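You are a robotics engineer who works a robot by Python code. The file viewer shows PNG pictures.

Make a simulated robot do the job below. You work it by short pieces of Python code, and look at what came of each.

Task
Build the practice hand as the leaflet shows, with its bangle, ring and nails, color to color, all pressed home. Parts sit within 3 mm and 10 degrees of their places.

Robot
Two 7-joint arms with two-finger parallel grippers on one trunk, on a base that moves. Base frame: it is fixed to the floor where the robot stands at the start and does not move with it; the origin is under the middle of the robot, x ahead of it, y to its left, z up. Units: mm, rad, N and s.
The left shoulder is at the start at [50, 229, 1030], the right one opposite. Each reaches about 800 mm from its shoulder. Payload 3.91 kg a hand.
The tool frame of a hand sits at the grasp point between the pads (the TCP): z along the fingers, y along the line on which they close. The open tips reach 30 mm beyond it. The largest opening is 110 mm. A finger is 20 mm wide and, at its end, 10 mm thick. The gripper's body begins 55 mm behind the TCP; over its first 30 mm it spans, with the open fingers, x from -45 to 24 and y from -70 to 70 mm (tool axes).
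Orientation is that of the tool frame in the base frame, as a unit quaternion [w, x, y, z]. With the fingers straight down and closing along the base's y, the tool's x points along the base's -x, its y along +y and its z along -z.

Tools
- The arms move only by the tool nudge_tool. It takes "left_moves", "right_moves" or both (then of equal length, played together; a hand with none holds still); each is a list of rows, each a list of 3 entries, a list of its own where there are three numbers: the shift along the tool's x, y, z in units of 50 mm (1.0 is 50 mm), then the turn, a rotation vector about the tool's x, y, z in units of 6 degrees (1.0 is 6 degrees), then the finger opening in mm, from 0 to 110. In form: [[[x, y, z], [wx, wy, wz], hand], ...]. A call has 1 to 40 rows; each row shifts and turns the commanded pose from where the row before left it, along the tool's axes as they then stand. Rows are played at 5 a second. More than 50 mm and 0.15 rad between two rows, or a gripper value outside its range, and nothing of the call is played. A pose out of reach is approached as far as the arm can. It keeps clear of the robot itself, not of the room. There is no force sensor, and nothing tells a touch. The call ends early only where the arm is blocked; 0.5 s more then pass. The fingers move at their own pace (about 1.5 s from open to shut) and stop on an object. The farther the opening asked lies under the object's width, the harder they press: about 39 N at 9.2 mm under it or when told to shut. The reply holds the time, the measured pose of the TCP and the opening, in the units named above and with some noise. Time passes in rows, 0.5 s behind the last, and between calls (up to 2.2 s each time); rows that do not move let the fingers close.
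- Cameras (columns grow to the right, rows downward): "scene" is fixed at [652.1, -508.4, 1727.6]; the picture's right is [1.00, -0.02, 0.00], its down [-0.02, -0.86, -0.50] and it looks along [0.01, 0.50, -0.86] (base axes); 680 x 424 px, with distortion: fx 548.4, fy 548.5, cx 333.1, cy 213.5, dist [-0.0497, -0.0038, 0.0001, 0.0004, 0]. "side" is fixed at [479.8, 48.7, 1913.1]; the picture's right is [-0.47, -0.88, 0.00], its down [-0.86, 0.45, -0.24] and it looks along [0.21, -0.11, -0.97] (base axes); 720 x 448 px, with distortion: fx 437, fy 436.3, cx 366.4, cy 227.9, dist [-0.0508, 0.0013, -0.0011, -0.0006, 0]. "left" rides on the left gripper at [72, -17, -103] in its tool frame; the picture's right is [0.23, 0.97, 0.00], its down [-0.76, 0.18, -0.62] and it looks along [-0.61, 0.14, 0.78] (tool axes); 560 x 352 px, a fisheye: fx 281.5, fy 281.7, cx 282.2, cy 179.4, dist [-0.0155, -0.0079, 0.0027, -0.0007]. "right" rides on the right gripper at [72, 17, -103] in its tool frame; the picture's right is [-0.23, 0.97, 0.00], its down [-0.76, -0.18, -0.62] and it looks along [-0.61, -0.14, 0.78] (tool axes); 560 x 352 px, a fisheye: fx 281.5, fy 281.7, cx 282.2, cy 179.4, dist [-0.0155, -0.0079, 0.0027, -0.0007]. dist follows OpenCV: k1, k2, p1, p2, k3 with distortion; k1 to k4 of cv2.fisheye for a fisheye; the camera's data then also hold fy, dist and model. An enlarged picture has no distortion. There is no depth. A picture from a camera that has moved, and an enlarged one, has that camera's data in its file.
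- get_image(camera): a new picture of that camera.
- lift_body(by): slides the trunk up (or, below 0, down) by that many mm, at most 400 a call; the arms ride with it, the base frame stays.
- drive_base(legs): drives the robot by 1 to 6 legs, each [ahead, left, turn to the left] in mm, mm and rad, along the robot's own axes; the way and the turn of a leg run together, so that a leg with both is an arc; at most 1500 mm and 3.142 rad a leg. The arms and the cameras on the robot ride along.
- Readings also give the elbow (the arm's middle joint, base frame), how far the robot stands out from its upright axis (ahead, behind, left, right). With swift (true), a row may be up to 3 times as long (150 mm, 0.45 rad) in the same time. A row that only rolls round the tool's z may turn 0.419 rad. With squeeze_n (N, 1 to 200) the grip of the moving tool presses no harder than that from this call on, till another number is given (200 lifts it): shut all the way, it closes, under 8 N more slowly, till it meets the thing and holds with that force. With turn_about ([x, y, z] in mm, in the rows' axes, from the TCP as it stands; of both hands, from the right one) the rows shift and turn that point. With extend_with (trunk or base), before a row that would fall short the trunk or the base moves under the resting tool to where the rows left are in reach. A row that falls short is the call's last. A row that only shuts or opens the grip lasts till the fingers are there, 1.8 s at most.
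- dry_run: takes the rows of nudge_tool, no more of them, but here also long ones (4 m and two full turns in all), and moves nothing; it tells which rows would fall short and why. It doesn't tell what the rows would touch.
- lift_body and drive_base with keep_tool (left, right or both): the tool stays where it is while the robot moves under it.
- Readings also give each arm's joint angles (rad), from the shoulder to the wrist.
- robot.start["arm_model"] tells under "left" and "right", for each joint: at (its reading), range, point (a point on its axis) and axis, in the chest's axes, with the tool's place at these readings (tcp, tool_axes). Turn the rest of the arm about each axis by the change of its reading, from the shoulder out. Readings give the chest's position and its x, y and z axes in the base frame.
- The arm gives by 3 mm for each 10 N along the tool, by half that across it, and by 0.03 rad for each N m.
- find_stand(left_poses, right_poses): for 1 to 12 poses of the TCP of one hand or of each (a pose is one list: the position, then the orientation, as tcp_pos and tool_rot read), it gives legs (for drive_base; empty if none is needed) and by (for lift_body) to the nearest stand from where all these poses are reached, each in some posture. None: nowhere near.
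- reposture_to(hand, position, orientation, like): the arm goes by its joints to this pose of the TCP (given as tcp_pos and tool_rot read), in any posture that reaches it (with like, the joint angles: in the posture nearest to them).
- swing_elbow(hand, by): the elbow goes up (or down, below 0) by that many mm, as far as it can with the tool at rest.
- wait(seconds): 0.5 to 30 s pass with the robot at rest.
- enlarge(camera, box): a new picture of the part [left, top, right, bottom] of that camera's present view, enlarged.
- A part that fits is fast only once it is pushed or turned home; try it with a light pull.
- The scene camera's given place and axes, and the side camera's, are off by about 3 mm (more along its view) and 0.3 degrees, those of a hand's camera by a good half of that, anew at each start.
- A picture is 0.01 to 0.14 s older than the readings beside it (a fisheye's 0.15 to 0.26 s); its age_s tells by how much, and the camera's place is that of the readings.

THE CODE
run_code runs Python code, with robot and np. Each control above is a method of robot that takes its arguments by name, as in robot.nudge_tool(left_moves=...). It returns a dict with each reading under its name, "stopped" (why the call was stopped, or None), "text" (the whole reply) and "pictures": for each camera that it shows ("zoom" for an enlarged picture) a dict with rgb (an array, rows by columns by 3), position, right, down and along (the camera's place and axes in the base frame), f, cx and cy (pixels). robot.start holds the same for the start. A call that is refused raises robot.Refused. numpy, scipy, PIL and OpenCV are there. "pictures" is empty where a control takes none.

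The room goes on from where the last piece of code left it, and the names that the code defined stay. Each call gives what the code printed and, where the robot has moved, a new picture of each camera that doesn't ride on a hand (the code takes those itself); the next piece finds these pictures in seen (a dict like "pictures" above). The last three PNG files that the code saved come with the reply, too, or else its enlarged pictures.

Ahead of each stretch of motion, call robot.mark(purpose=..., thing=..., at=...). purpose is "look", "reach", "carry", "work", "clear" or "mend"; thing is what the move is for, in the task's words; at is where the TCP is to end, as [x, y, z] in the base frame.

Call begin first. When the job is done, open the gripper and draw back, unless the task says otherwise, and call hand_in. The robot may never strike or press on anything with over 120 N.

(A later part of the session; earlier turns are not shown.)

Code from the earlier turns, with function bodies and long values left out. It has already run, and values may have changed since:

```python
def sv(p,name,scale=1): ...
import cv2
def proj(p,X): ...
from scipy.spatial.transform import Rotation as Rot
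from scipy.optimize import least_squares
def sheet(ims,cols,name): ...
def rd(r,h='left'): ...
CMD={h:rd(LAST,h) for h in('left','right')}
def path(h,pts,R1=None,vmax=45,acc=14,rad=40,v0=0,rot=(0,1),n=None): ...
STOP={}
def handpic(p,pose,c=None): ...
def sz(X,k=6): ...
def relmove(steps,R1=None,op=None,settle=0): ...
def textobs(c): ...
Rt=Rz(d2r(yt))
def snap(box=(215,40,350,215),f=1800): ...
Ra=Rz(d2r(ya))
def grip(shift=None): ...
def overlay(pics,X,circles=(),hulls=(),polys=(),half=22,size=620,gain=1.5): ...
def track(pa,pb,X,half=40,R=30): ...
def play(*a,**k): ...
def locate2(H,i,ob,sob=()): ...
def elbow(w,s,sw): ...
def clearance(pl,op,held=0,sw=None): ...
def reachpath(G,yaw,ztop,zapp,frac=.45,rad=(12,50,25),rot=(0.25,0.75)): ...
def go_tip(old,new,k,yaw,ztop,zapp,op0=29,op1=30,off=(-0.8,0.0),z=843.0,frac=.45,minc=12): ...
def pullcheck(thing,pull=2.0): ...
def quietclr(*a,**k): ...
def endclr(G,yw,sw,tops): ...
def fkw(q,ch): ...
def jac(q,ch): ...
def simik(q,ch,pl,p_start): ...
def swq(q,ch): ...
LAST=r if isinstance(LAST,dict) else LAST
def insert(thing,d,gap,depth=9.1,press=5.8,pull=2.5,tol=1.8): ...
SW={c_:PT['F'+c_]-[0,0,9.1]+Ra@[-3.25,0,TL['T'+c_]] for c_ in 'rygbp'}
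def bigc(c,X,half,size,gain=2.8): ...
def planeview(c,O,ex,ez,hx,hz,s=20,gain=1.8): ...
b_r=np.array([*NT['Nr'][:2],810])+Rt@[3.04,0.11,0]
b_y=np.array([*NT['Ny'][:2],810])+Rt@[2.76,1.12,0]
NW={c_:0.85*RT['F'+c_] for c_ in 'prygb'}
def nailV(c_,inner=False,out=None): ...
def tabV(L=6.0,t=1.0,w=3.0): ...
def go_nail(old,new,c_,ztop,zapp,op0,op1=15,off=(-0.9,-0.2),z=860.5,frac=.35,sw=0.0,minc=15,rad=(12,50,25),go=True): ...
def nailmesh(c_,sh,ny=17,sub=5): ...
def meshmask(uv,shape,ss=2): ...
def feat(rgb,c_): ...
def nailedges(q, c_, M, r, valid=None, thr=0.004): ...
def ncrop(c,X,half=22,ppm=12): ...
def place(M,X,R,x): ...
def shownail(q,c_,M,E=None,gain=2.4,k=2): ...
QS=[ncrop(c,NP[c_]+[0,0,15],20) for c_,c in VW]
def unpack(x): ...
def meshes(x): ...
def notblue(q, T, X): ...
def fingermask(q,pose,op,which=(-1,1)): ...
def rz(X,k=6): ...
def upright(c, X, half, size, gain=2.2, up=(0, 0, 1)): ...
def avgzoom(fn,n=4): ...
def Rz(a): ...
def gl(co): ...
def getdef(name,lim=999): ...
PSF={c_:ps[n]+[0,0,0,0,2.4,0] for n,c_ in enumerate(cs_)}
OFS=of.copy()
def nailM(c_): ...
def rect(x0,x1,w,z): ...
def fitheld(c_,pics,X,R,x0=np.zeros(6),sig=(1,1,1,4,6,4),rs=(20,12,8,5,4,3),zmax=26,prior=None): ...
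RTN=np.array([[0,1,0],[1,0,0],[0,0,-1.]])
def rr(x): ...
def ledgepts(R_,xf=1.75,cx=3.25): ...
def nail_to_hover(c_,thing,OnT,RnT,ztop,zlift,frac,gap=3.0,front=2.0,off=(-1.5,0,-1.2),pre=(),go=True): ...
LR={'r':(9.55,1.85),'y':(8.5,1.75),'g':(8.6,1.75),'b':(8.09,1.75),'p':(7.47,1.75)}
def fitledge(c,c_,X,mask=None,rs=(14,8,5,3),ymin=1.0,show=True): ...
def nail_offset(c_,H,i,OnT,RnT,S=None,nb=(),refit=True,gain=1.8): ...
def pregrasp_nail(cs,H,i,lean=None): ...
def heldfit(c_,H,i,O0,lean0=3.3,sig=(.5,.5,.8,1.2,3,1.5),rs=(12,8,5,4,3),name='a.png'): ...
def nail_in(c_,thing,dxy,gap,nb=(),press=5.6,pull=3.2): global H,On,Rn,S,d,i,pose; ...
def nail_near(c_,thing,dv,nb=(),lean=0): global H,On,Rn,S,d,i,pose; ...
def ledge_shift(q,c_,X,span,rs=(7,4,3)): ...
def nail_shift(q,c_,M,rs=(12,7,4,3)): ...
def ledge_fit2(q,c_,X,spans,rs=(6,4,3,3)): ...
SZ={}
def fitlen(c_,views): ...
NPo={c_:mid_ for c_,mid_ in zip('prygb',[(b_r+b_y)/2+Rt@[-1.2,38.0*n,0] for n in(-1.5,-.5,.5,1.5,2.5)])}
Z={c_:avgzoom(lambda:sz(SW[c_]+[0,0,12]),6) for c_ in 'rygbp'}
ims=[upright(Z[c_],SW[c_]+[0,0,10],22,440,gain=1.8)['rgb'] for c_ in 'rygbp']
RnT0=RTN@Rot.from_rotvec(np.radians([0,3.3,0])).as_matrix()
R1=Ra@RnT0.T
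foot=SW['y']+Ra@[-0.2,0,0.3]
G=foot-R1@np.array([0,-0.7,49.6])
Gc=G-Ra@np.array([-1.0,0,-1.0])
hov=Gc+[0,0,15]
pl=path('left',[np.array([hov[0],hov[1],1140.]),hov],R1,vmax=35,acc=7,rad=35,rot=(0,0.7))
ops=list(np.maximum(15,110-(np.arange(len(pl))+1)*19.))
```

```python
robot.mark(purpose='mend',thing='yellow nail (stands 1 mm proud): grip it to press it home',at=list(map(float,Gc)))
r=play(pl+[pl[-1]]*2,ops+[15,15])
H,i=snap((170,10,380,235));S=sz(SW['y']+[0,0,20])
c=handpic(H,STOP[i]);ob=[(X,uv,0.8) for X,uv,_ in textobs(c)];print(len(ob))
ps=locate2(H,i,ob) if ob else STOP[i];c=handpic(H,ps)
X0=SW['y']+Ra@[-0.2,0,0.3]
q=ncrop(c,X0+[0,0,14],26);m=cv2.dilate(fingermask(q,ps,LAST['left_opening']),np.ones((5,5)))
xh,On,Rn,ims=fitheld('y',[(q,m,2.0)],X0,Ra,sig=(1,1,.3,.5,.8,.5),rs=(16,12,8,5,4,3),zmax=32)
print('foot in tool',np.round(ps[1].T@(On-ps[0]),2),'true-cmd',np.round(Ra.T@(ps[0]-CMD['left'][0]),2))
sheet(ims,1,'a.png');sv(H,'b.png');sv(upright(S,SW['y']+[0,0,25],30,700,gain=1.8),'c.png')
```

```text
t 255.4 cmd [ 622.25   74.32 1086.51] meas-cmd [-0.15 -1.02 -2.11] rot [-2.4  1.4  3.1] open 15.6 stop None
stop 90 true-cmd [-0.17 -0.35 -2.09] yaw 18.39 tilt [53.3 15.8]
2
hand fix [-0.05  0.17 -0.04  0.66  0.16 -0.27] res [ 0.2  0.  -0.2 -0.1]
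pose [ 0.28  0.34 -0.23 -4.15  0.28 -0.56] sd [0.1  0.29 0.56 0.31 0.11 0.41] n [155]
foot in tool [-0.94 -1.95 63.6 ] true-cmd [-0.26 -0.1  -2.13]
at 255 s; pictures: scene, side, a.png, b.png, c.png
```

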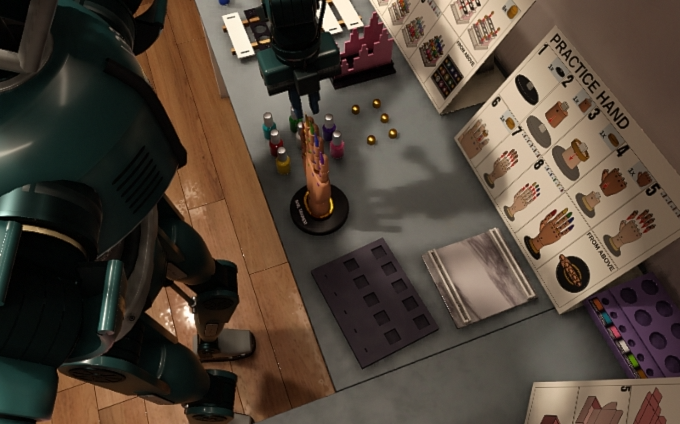

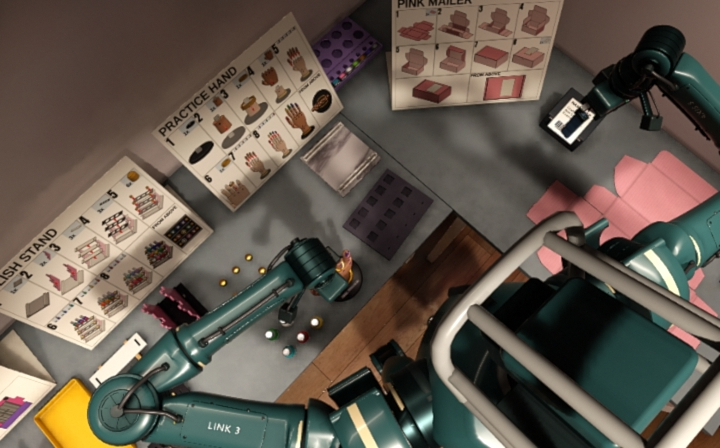

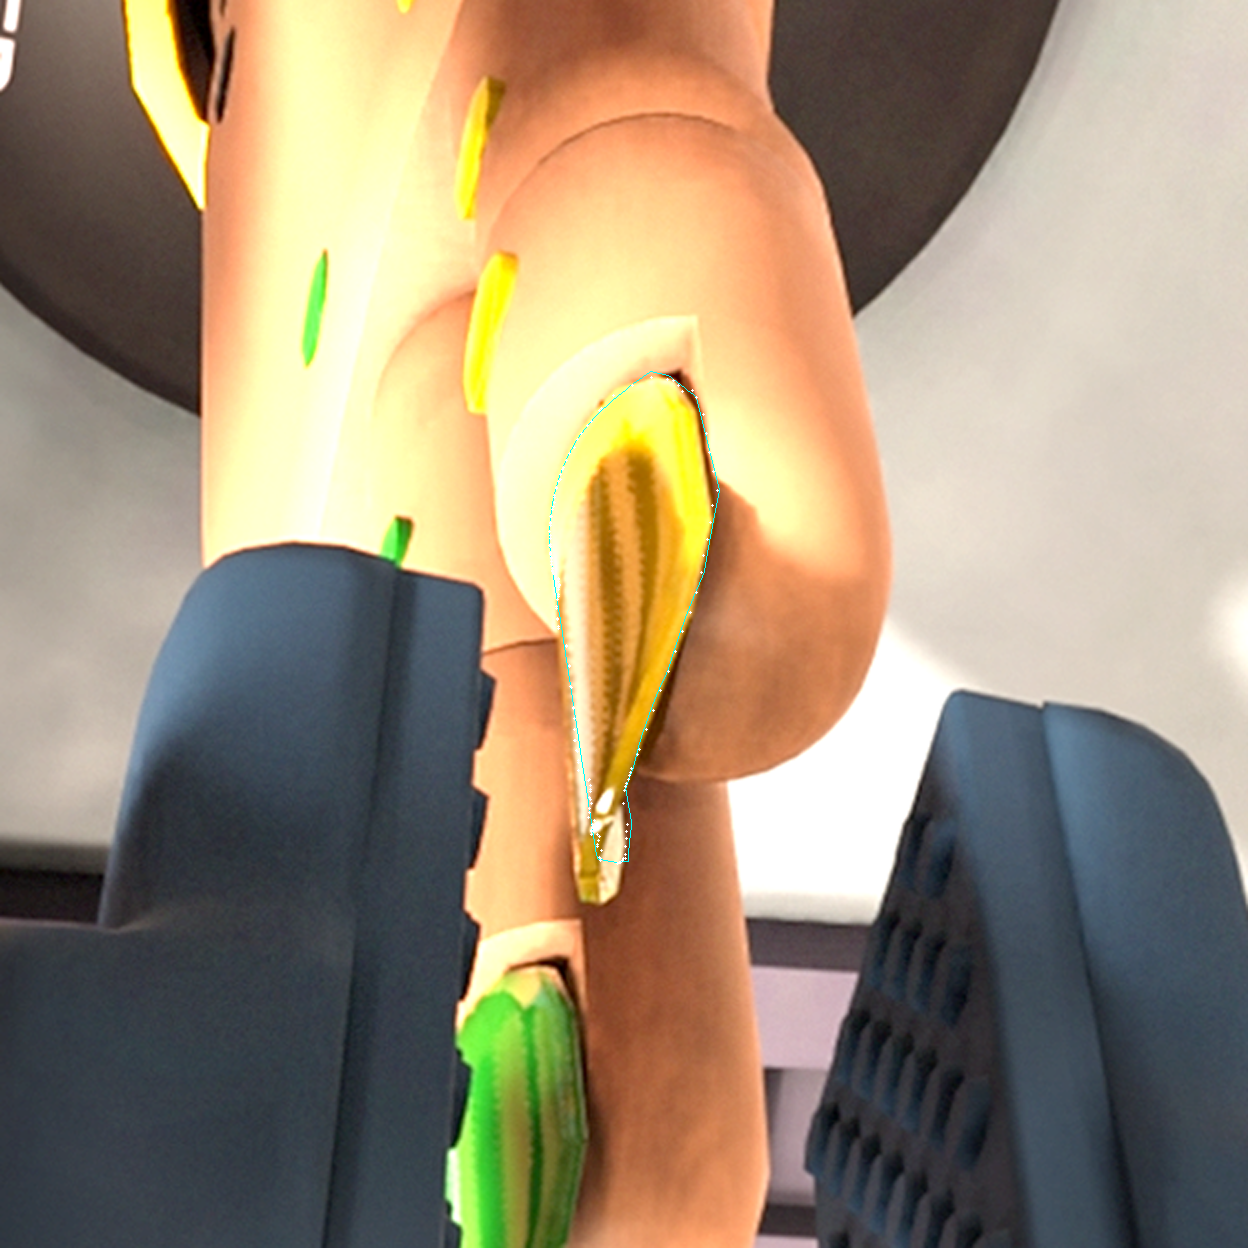

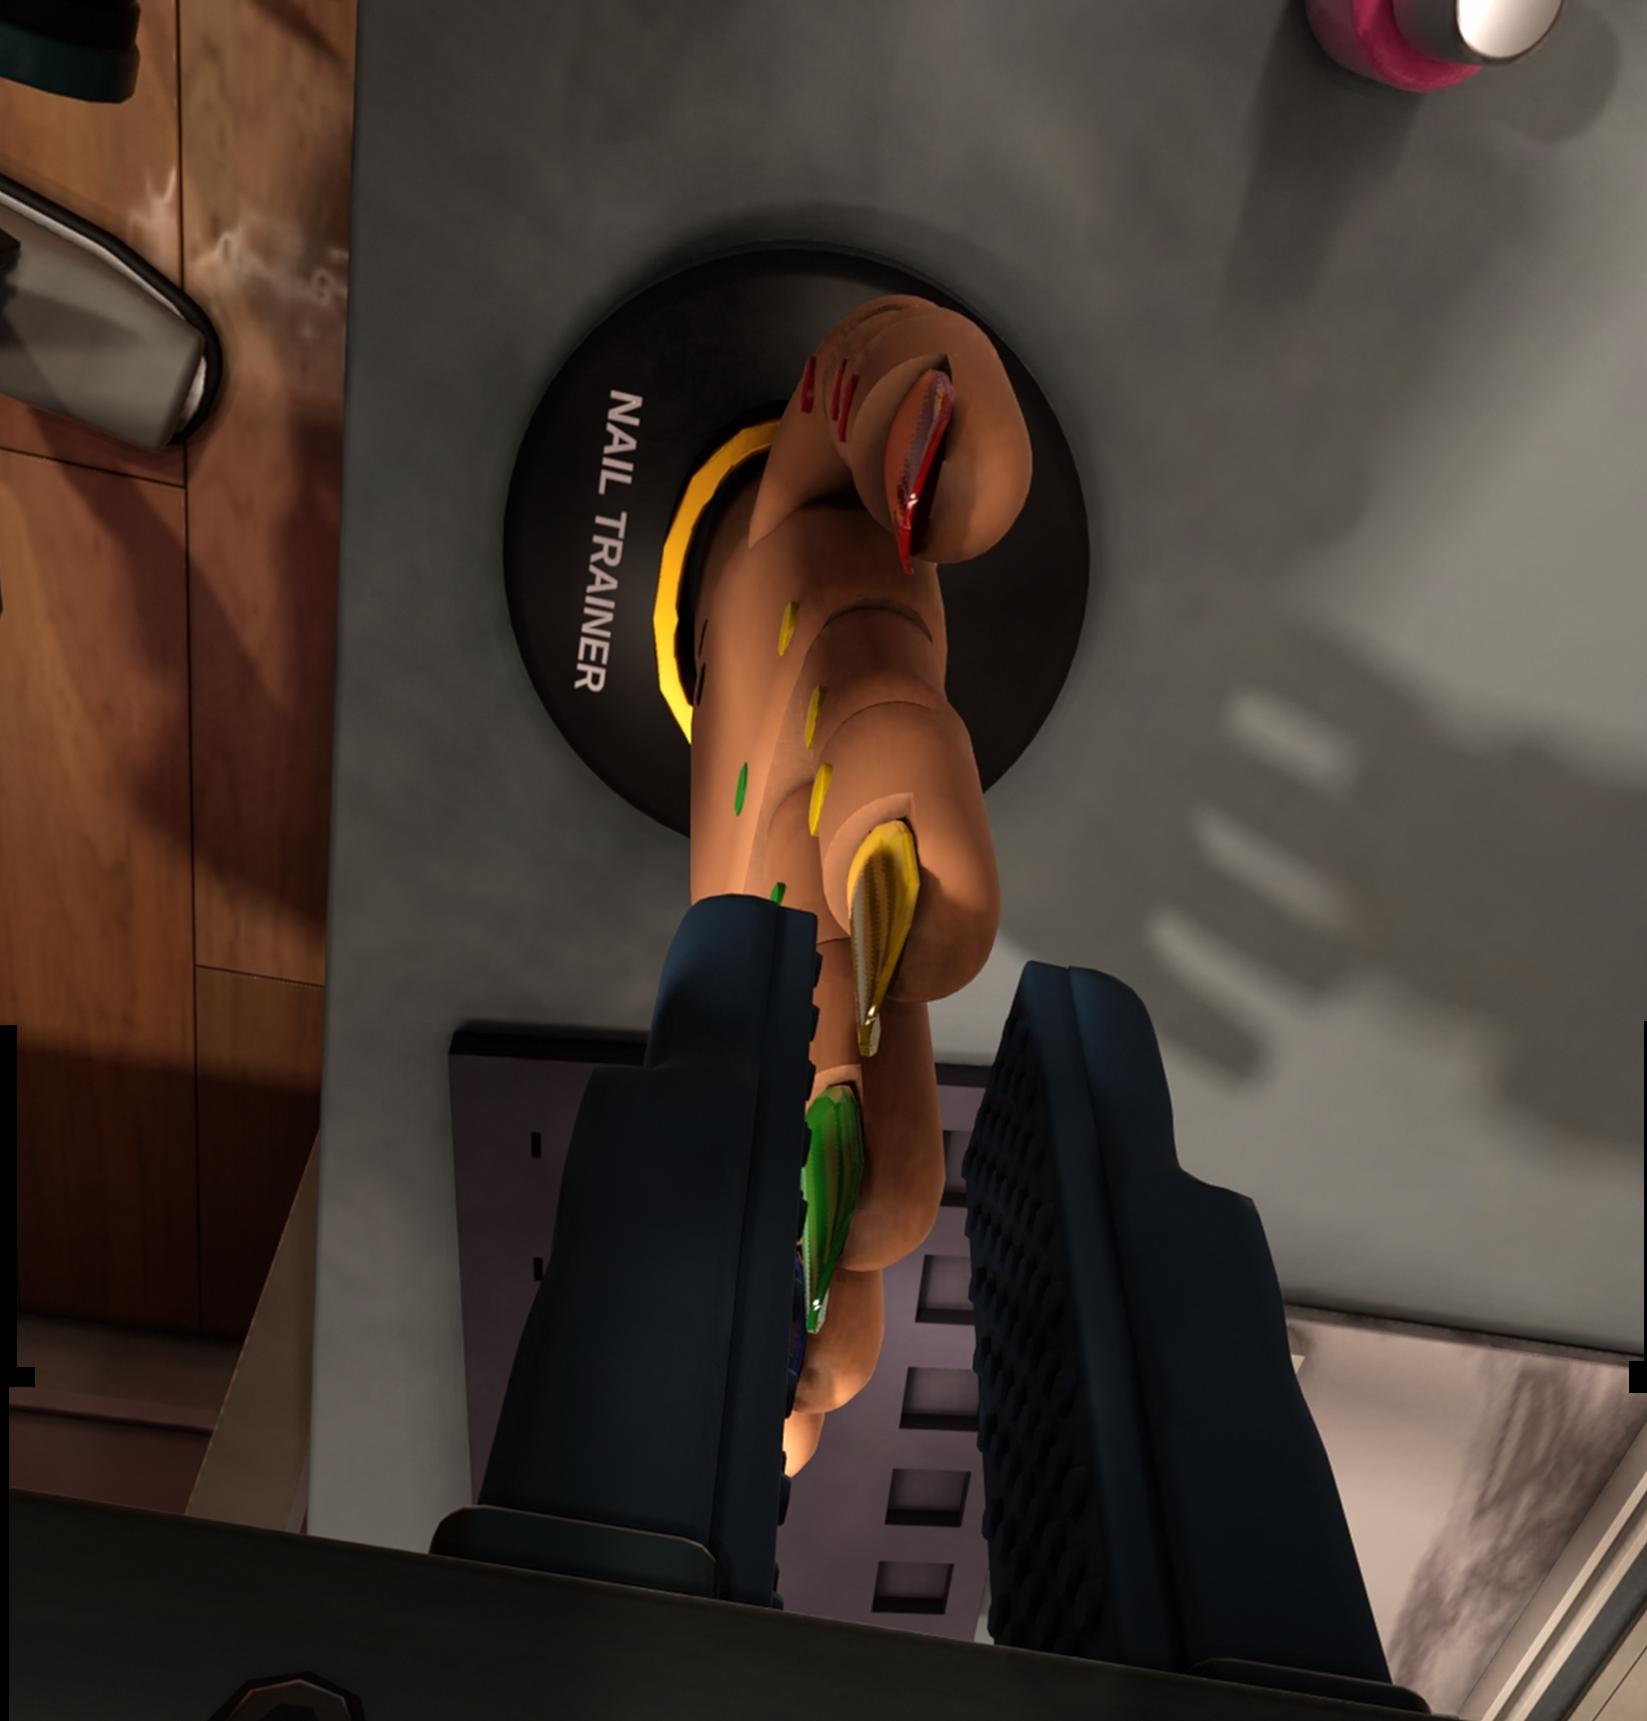

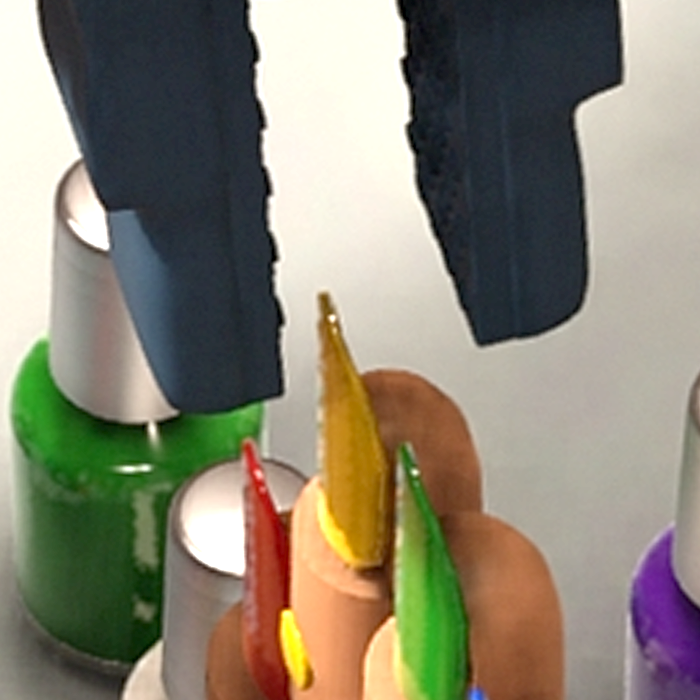

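```python
dd=Ra@np.array([-0.6,-0.1,0]);z=rd(LAST)[0][2];print(z)
dz=1070.3-ps[0][2];print(dz)
r=relmove([dd*.6+[0,0,dz*.25],dd+[0,0,dz*.65],dd+[0,0,dz*.92],dd+[0,0,dz]],settle=2)
H,i=snap((200,10,350,215));S=sz(SW['y']+[0,0,14])
def nailrel(c_,H,i,z0,zmax=22):
    c=handpic(H,STOP[i]);ob=[(X,uv,0.8) for X,uv,_ in textobs(c)]
    ps=locate2(H,i,ob) if ob else STOP[i];c=handpic(H,ps)
    X0=SW[c_]+Ra@[-0.2,0,z0]
    q=ncrop(c,X0+[0,0,14],24);m=cv2.dilate(fingermask(q,ps,LAST['left_opening']),np.ones((5,5)))
    xh,On,Rn,ims=fitheld(c_,[(q,m,2.0)],X0,Ra,sig=(1,1,.3,.3,.8,.5),rs=(16,12,8,5,4,3),zmax=zmax)
    print('foot in tool',np.round(ps[1].T@(On-ps[0]),2),'true-cmd',np.round(Ra.T@(ps[0]-CMD['left'][0]),2))
    sheet(ims,1,'a.png');return ps,On,Rn
ps,On,Rn=nailrel('y',H,i,0.3)
sv(upright(S,SW['y']+[0,0,18],26,700,gain=1.8),'c.png')
```

```text
1084.4
-14.07673482093628
t 256.7 cmd [ 621.72   74.04 1072.43] meas-cmd [ 0.48 -0.04 -2.33] rot [-2.8  4.1  3.1] open 15.6 stop None
stop 91 true-cmd [-0.09  0.03 -2.29] yaw 18.37 tilt [51.5 15.7]
hand fix [-0.01 -0.14  0.03 -0.52  0.04 -0.16] res [ 0.2  0.  -0.3  0. ]
pose [ 0.8  -0.39  0.02 -0.44  1.6   2.12] sd [0.13 0.31 0.3  1.01 0.37 0.52] n [97]
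foot in tool [-0.3  -0.51 49.23] true-cmd [-0.12 -0.07 -2.26]
at 257 s; pictures: scene, side, a.png, c.png
```

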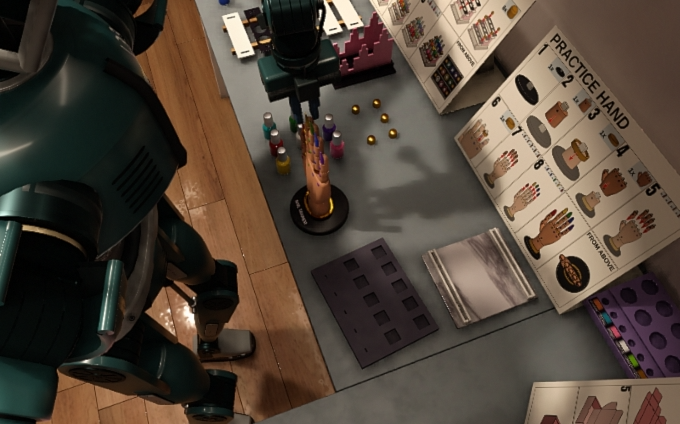

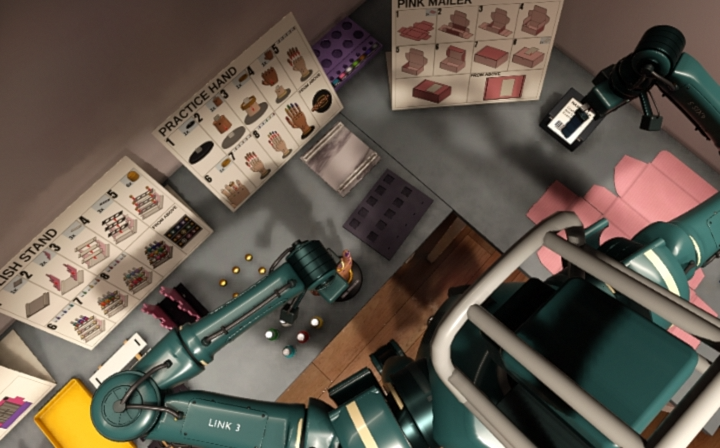

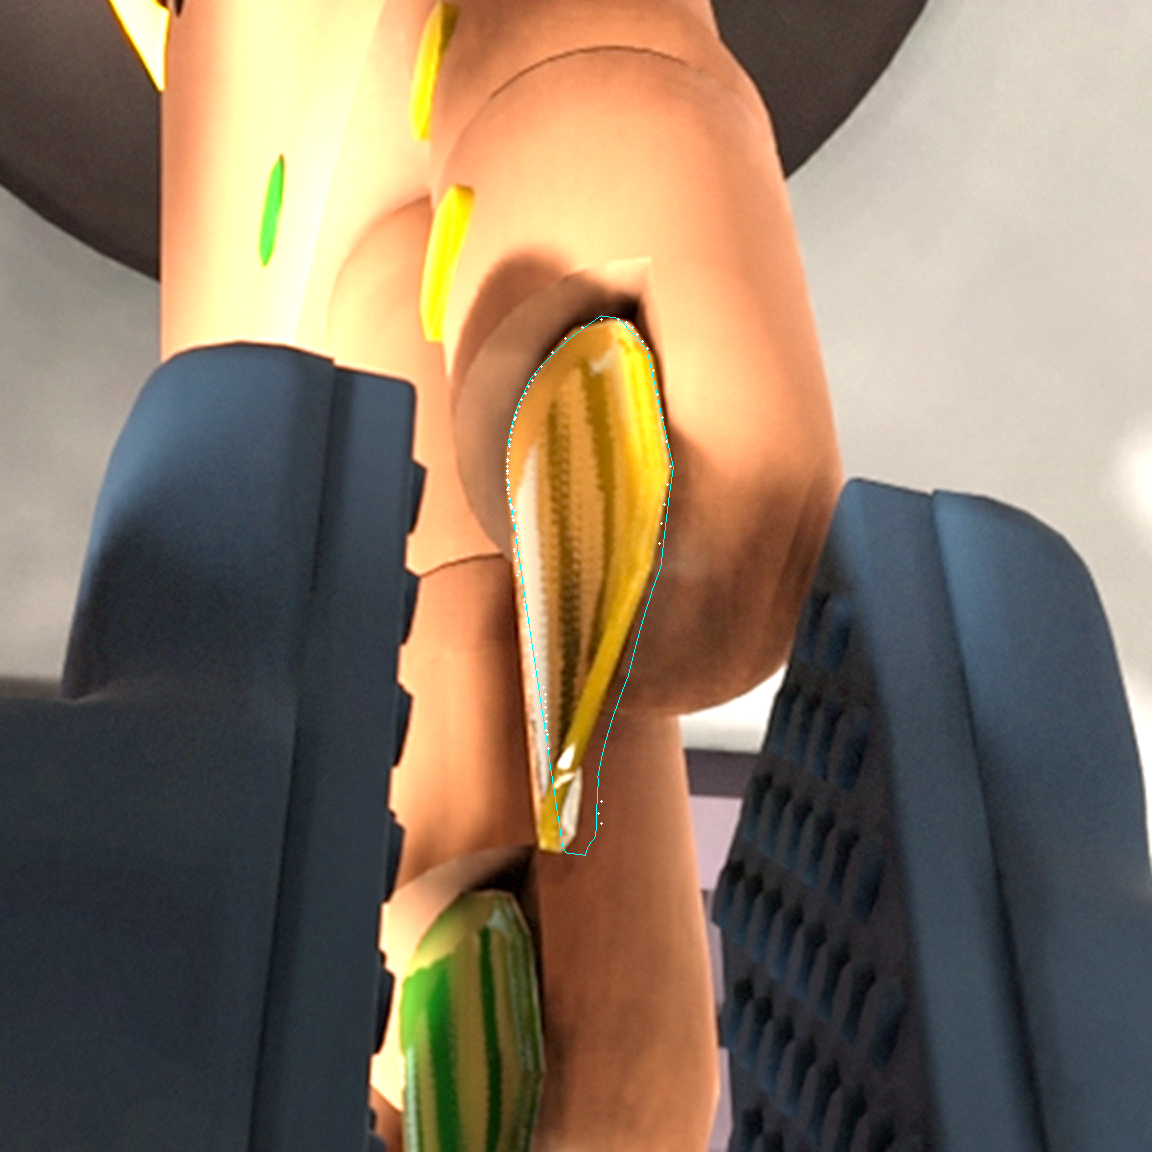

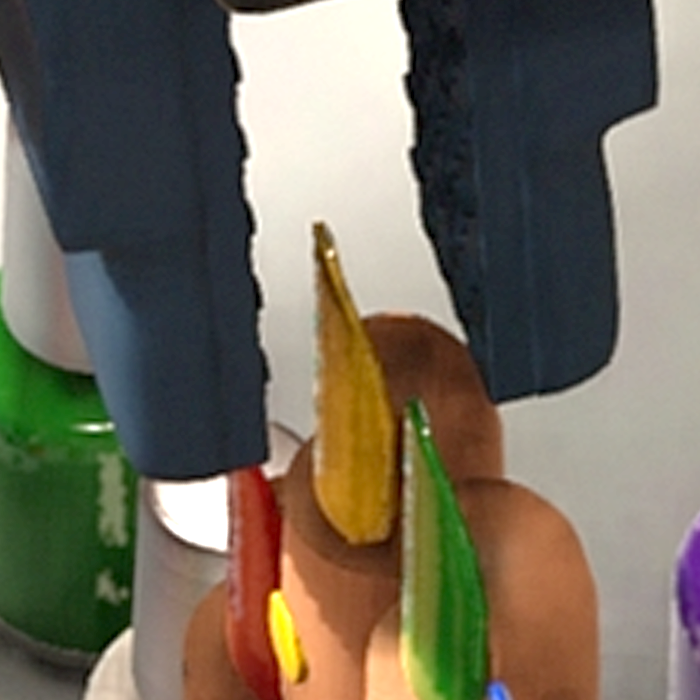

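```python
Hopen,popen=H,ps
r=grip()
H,i=snap((200,10,350,215));S=sz(SW['y']+[0,0,10])
ps,On,Rn=nailrel('y',H,i,0.3,zmax=14)
Hg,pg,Sg=H,ps,S
sv(upright(S,SW['y']+[0,0,12],22,700,gain=2.0),'c.png')
```

```text
t 257.3 cmd [ 621.72   74.04 1072.43] meas-cmd [ 0.28 -0.14 -2.33] rot [-2.8  4.1  3.1] open 2.2 stop None
stop 92 true-cmd [-0.25 -0.07 -2.3 ] yaw 18.37 tilt [51.4 15.6]
hand fix [ 0.39 -0.    0.01  0.01 -1.32 -0.07] res [ 0.4  0.1 -0.2 -0.1]
pose [ 0.15 -0.53  0.02 -0.02  0.19 -0.02] sd [0.2  0.18 0.3  0.3  0.67 0.49] n [17]
foot in tool [-0.25 -0.97 49.19] true-cmd [ 0.11 -0.11 -2.29]
at 257 s; pictures: scene, side, a.png, c.png
```

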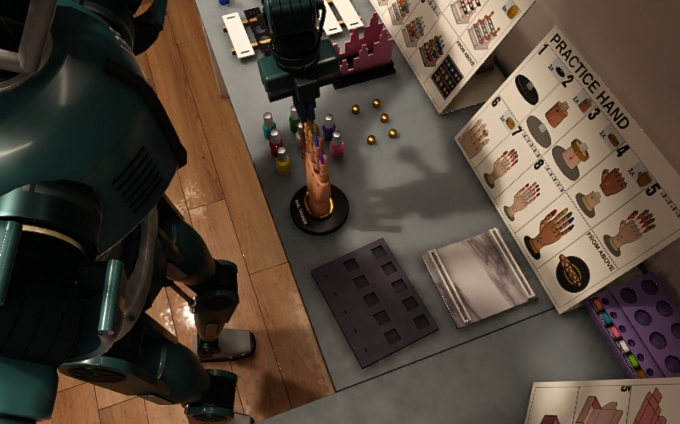

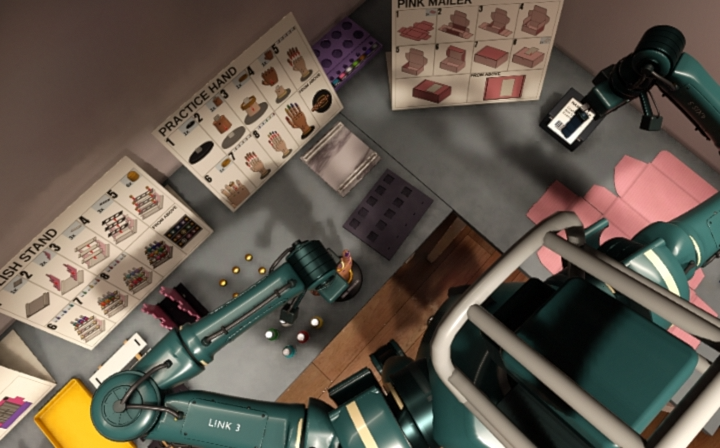

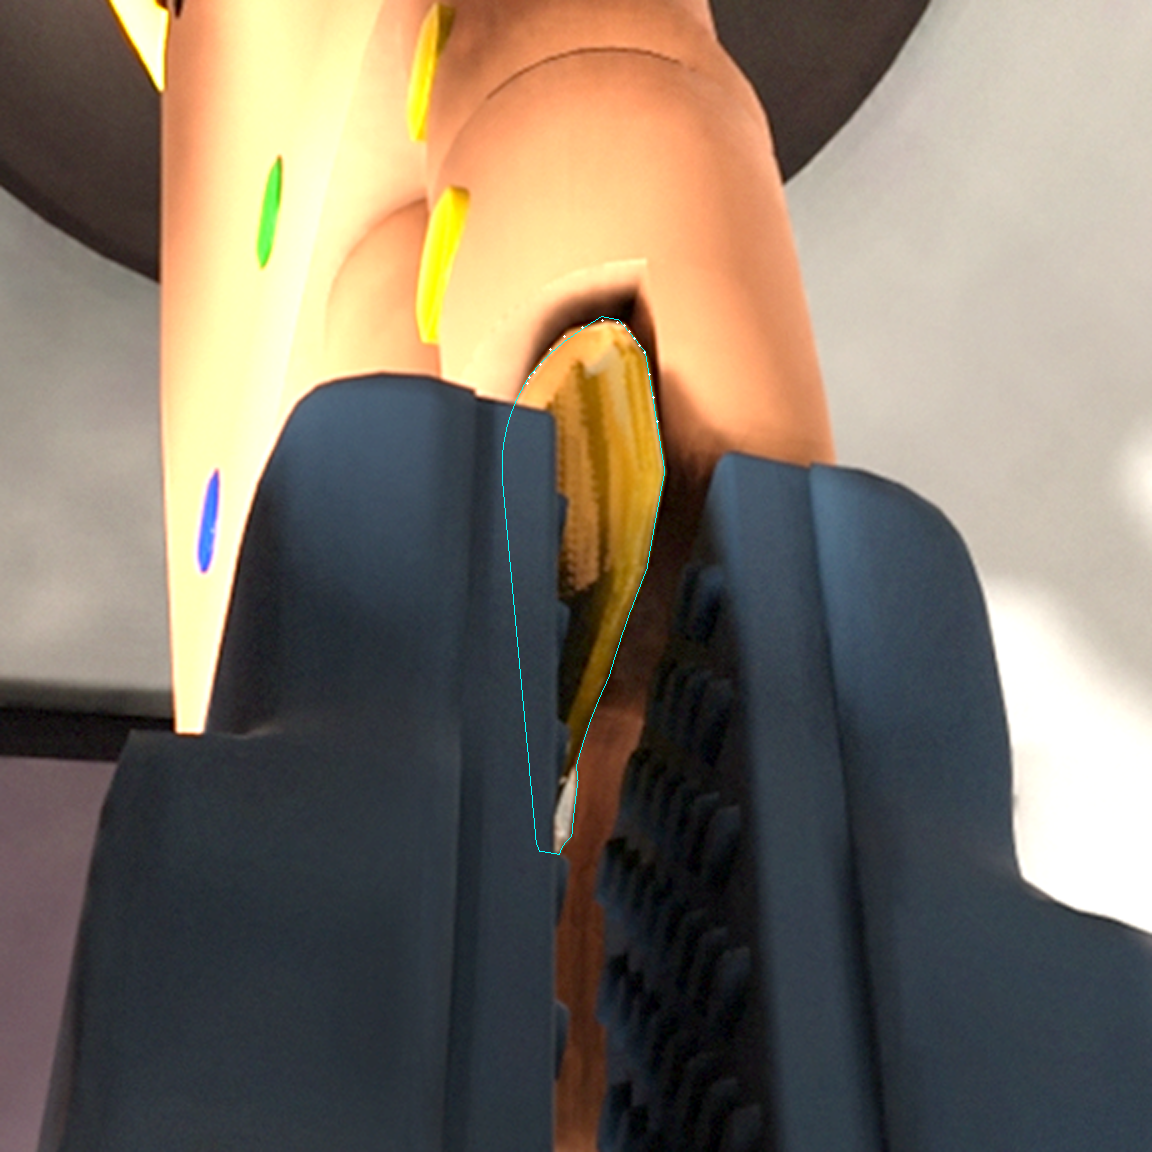

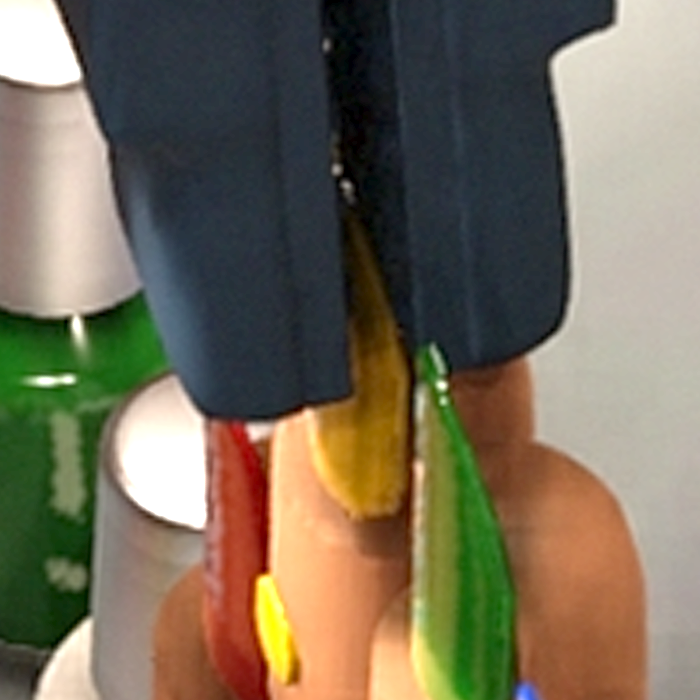

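```python
p=CMD['left'][0];z0=rd(LAST)[0][2]
robot.mark(purpose='work',thing='press home: yellow nail',at=[float(p[0]),float(p[1]),1069.0])
r=relmove([[0,0,-z] for z in (2,4.5,7,9,10.5)],settle=2);print('went down',z0-rd(r)[0][2])
H,i=snap((200,10,350,215));S=sz(SW['y']+[0,0,10])
Hp,Sp=H,S
ca,cb=handpic(Hg,pg),handpic(H,pg)
Op=On+Rn@[0,NW['y']*.85,4]
print('tip corner moved px',track(ca,cb,SW['y']+Ra@[1.75,LR['y'][0]-.2,0],20,22),'nail moved px',track(ca,cb,Op,20,22))
sheet(overlay([ca,cb],SW['y']+[0,0,2],half=13,size=600,gain=1.5)+[upright(s_,SW['y']+[0,0,8],15,600,gain=2.0)['rgb'] for s_ in(Sg,S)],2,'b.png')
```

```text
t 258.8 cmd [ 621.72   74.04 1061.93] meas-cmd [ 1.08 -0.54  6.87] rot [-0.2 -2.6  0.3] open 2.1 stop None
went down 1.2999999999999545
stop 93 true-cmd [ 0.85 -0.4   6.6 ] yaw 18.30 tilt [57.4 18.9]
tip corner moved px (array([3.781, 5.866]), np.float32(0.9791512)) nail moved px (array([4.435, 2.426]), np.float32(0.8645004))
at 259 s; pictures: scene, side, b.png
```

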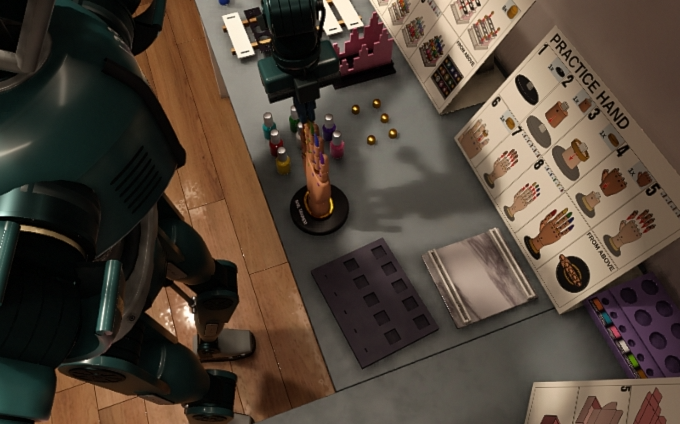

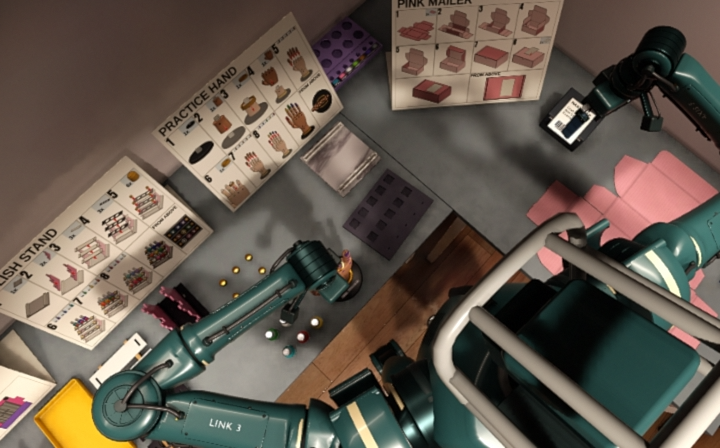

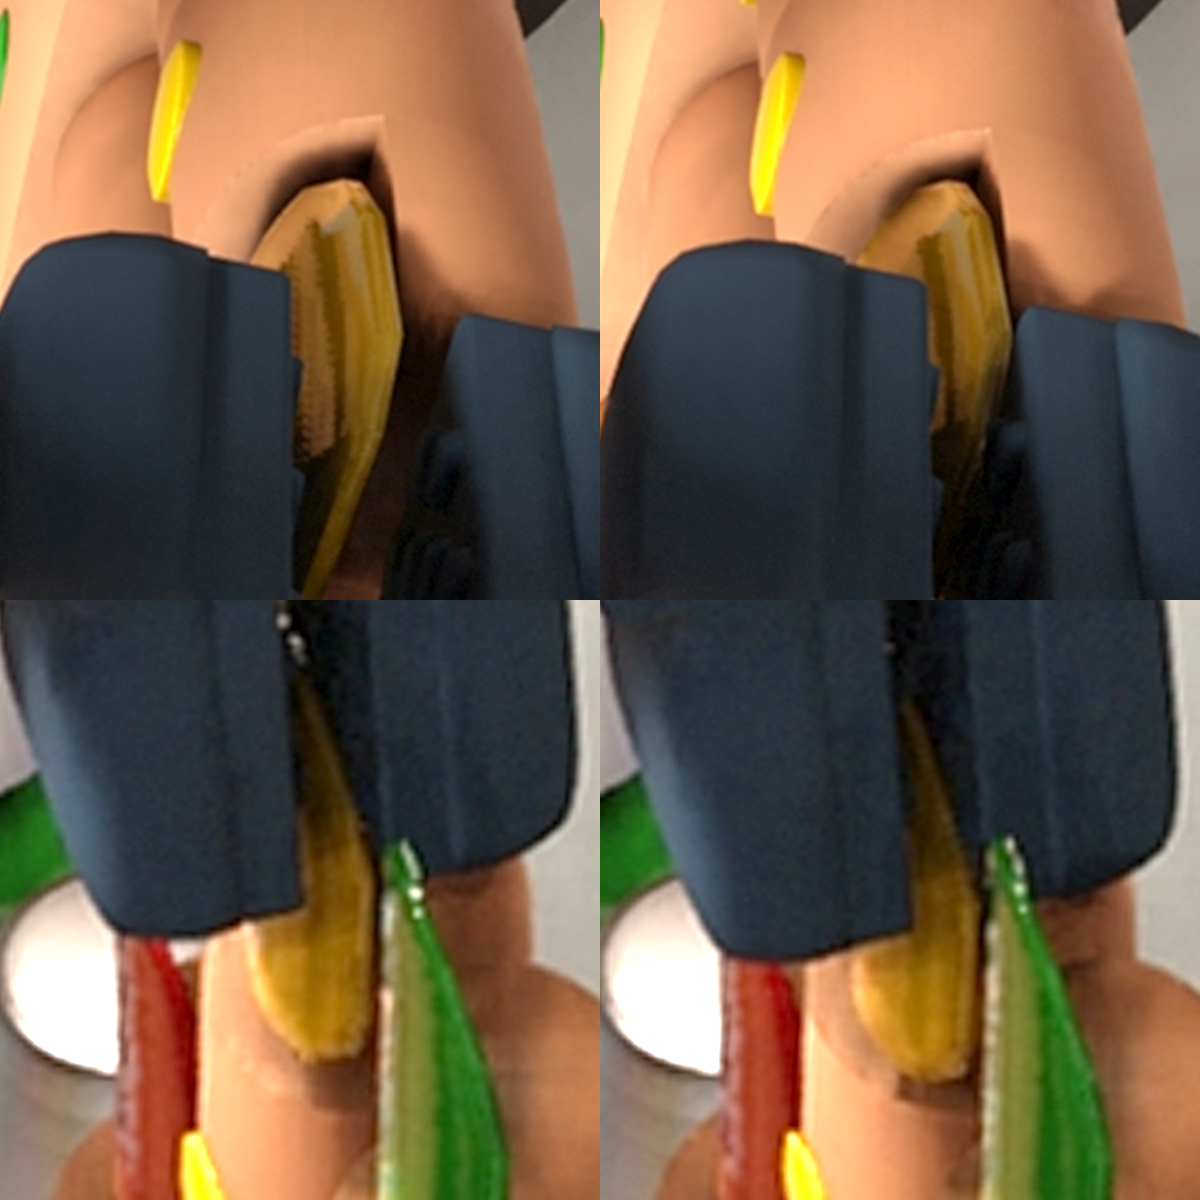

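```python
Spa=avgzoom(lambda:sz(SW['y']+[0,0,10]),4)
g=pullcheck('yellow nail',2.4)
H,i=snap((200,10,350,215));S=avgzoom(lambda:sz(SW['y']+[0,0,10]),4)
ca,cb=handpic(Hp,pg),handpic(H,pg)
print('tip corner moved px',track(ca,cb,SW['y']+Ra@[1.75,LR['y'][0]-.2,0],20,22),'nail moved px',track(ca,cb,Op,20,22))
sheet(overlay([ca,cb],SW['y']+[0,0,2],half=13,size=600,gain=1.5)+[upright(s_,SW['y']+[0,0,8],15,600,gain=2.0)['rgb'] for s_ in(Spa,S)],2,'b.png')
```

```text
t 260.3 cmd [ 621.72   74.04 1071.2 ] meas-cmd [-0.62 -0.44 -2.4 ] rot [-2.9  4.1  4.7] open 2.1 stop None
pulled: gave 0.00
stop 94 true-cmd [ 0.12 -0.13 -1.96] yaw 18.46 tilt [51.1 15.3]
tip corner moved px (array([-0.475, -0.935]), np.float32(0.9426968)) nail moved px (array([-0.812, -0.184]), np.float32(0.97170097))
at 260 s; pictures: scene, side, b.png
```

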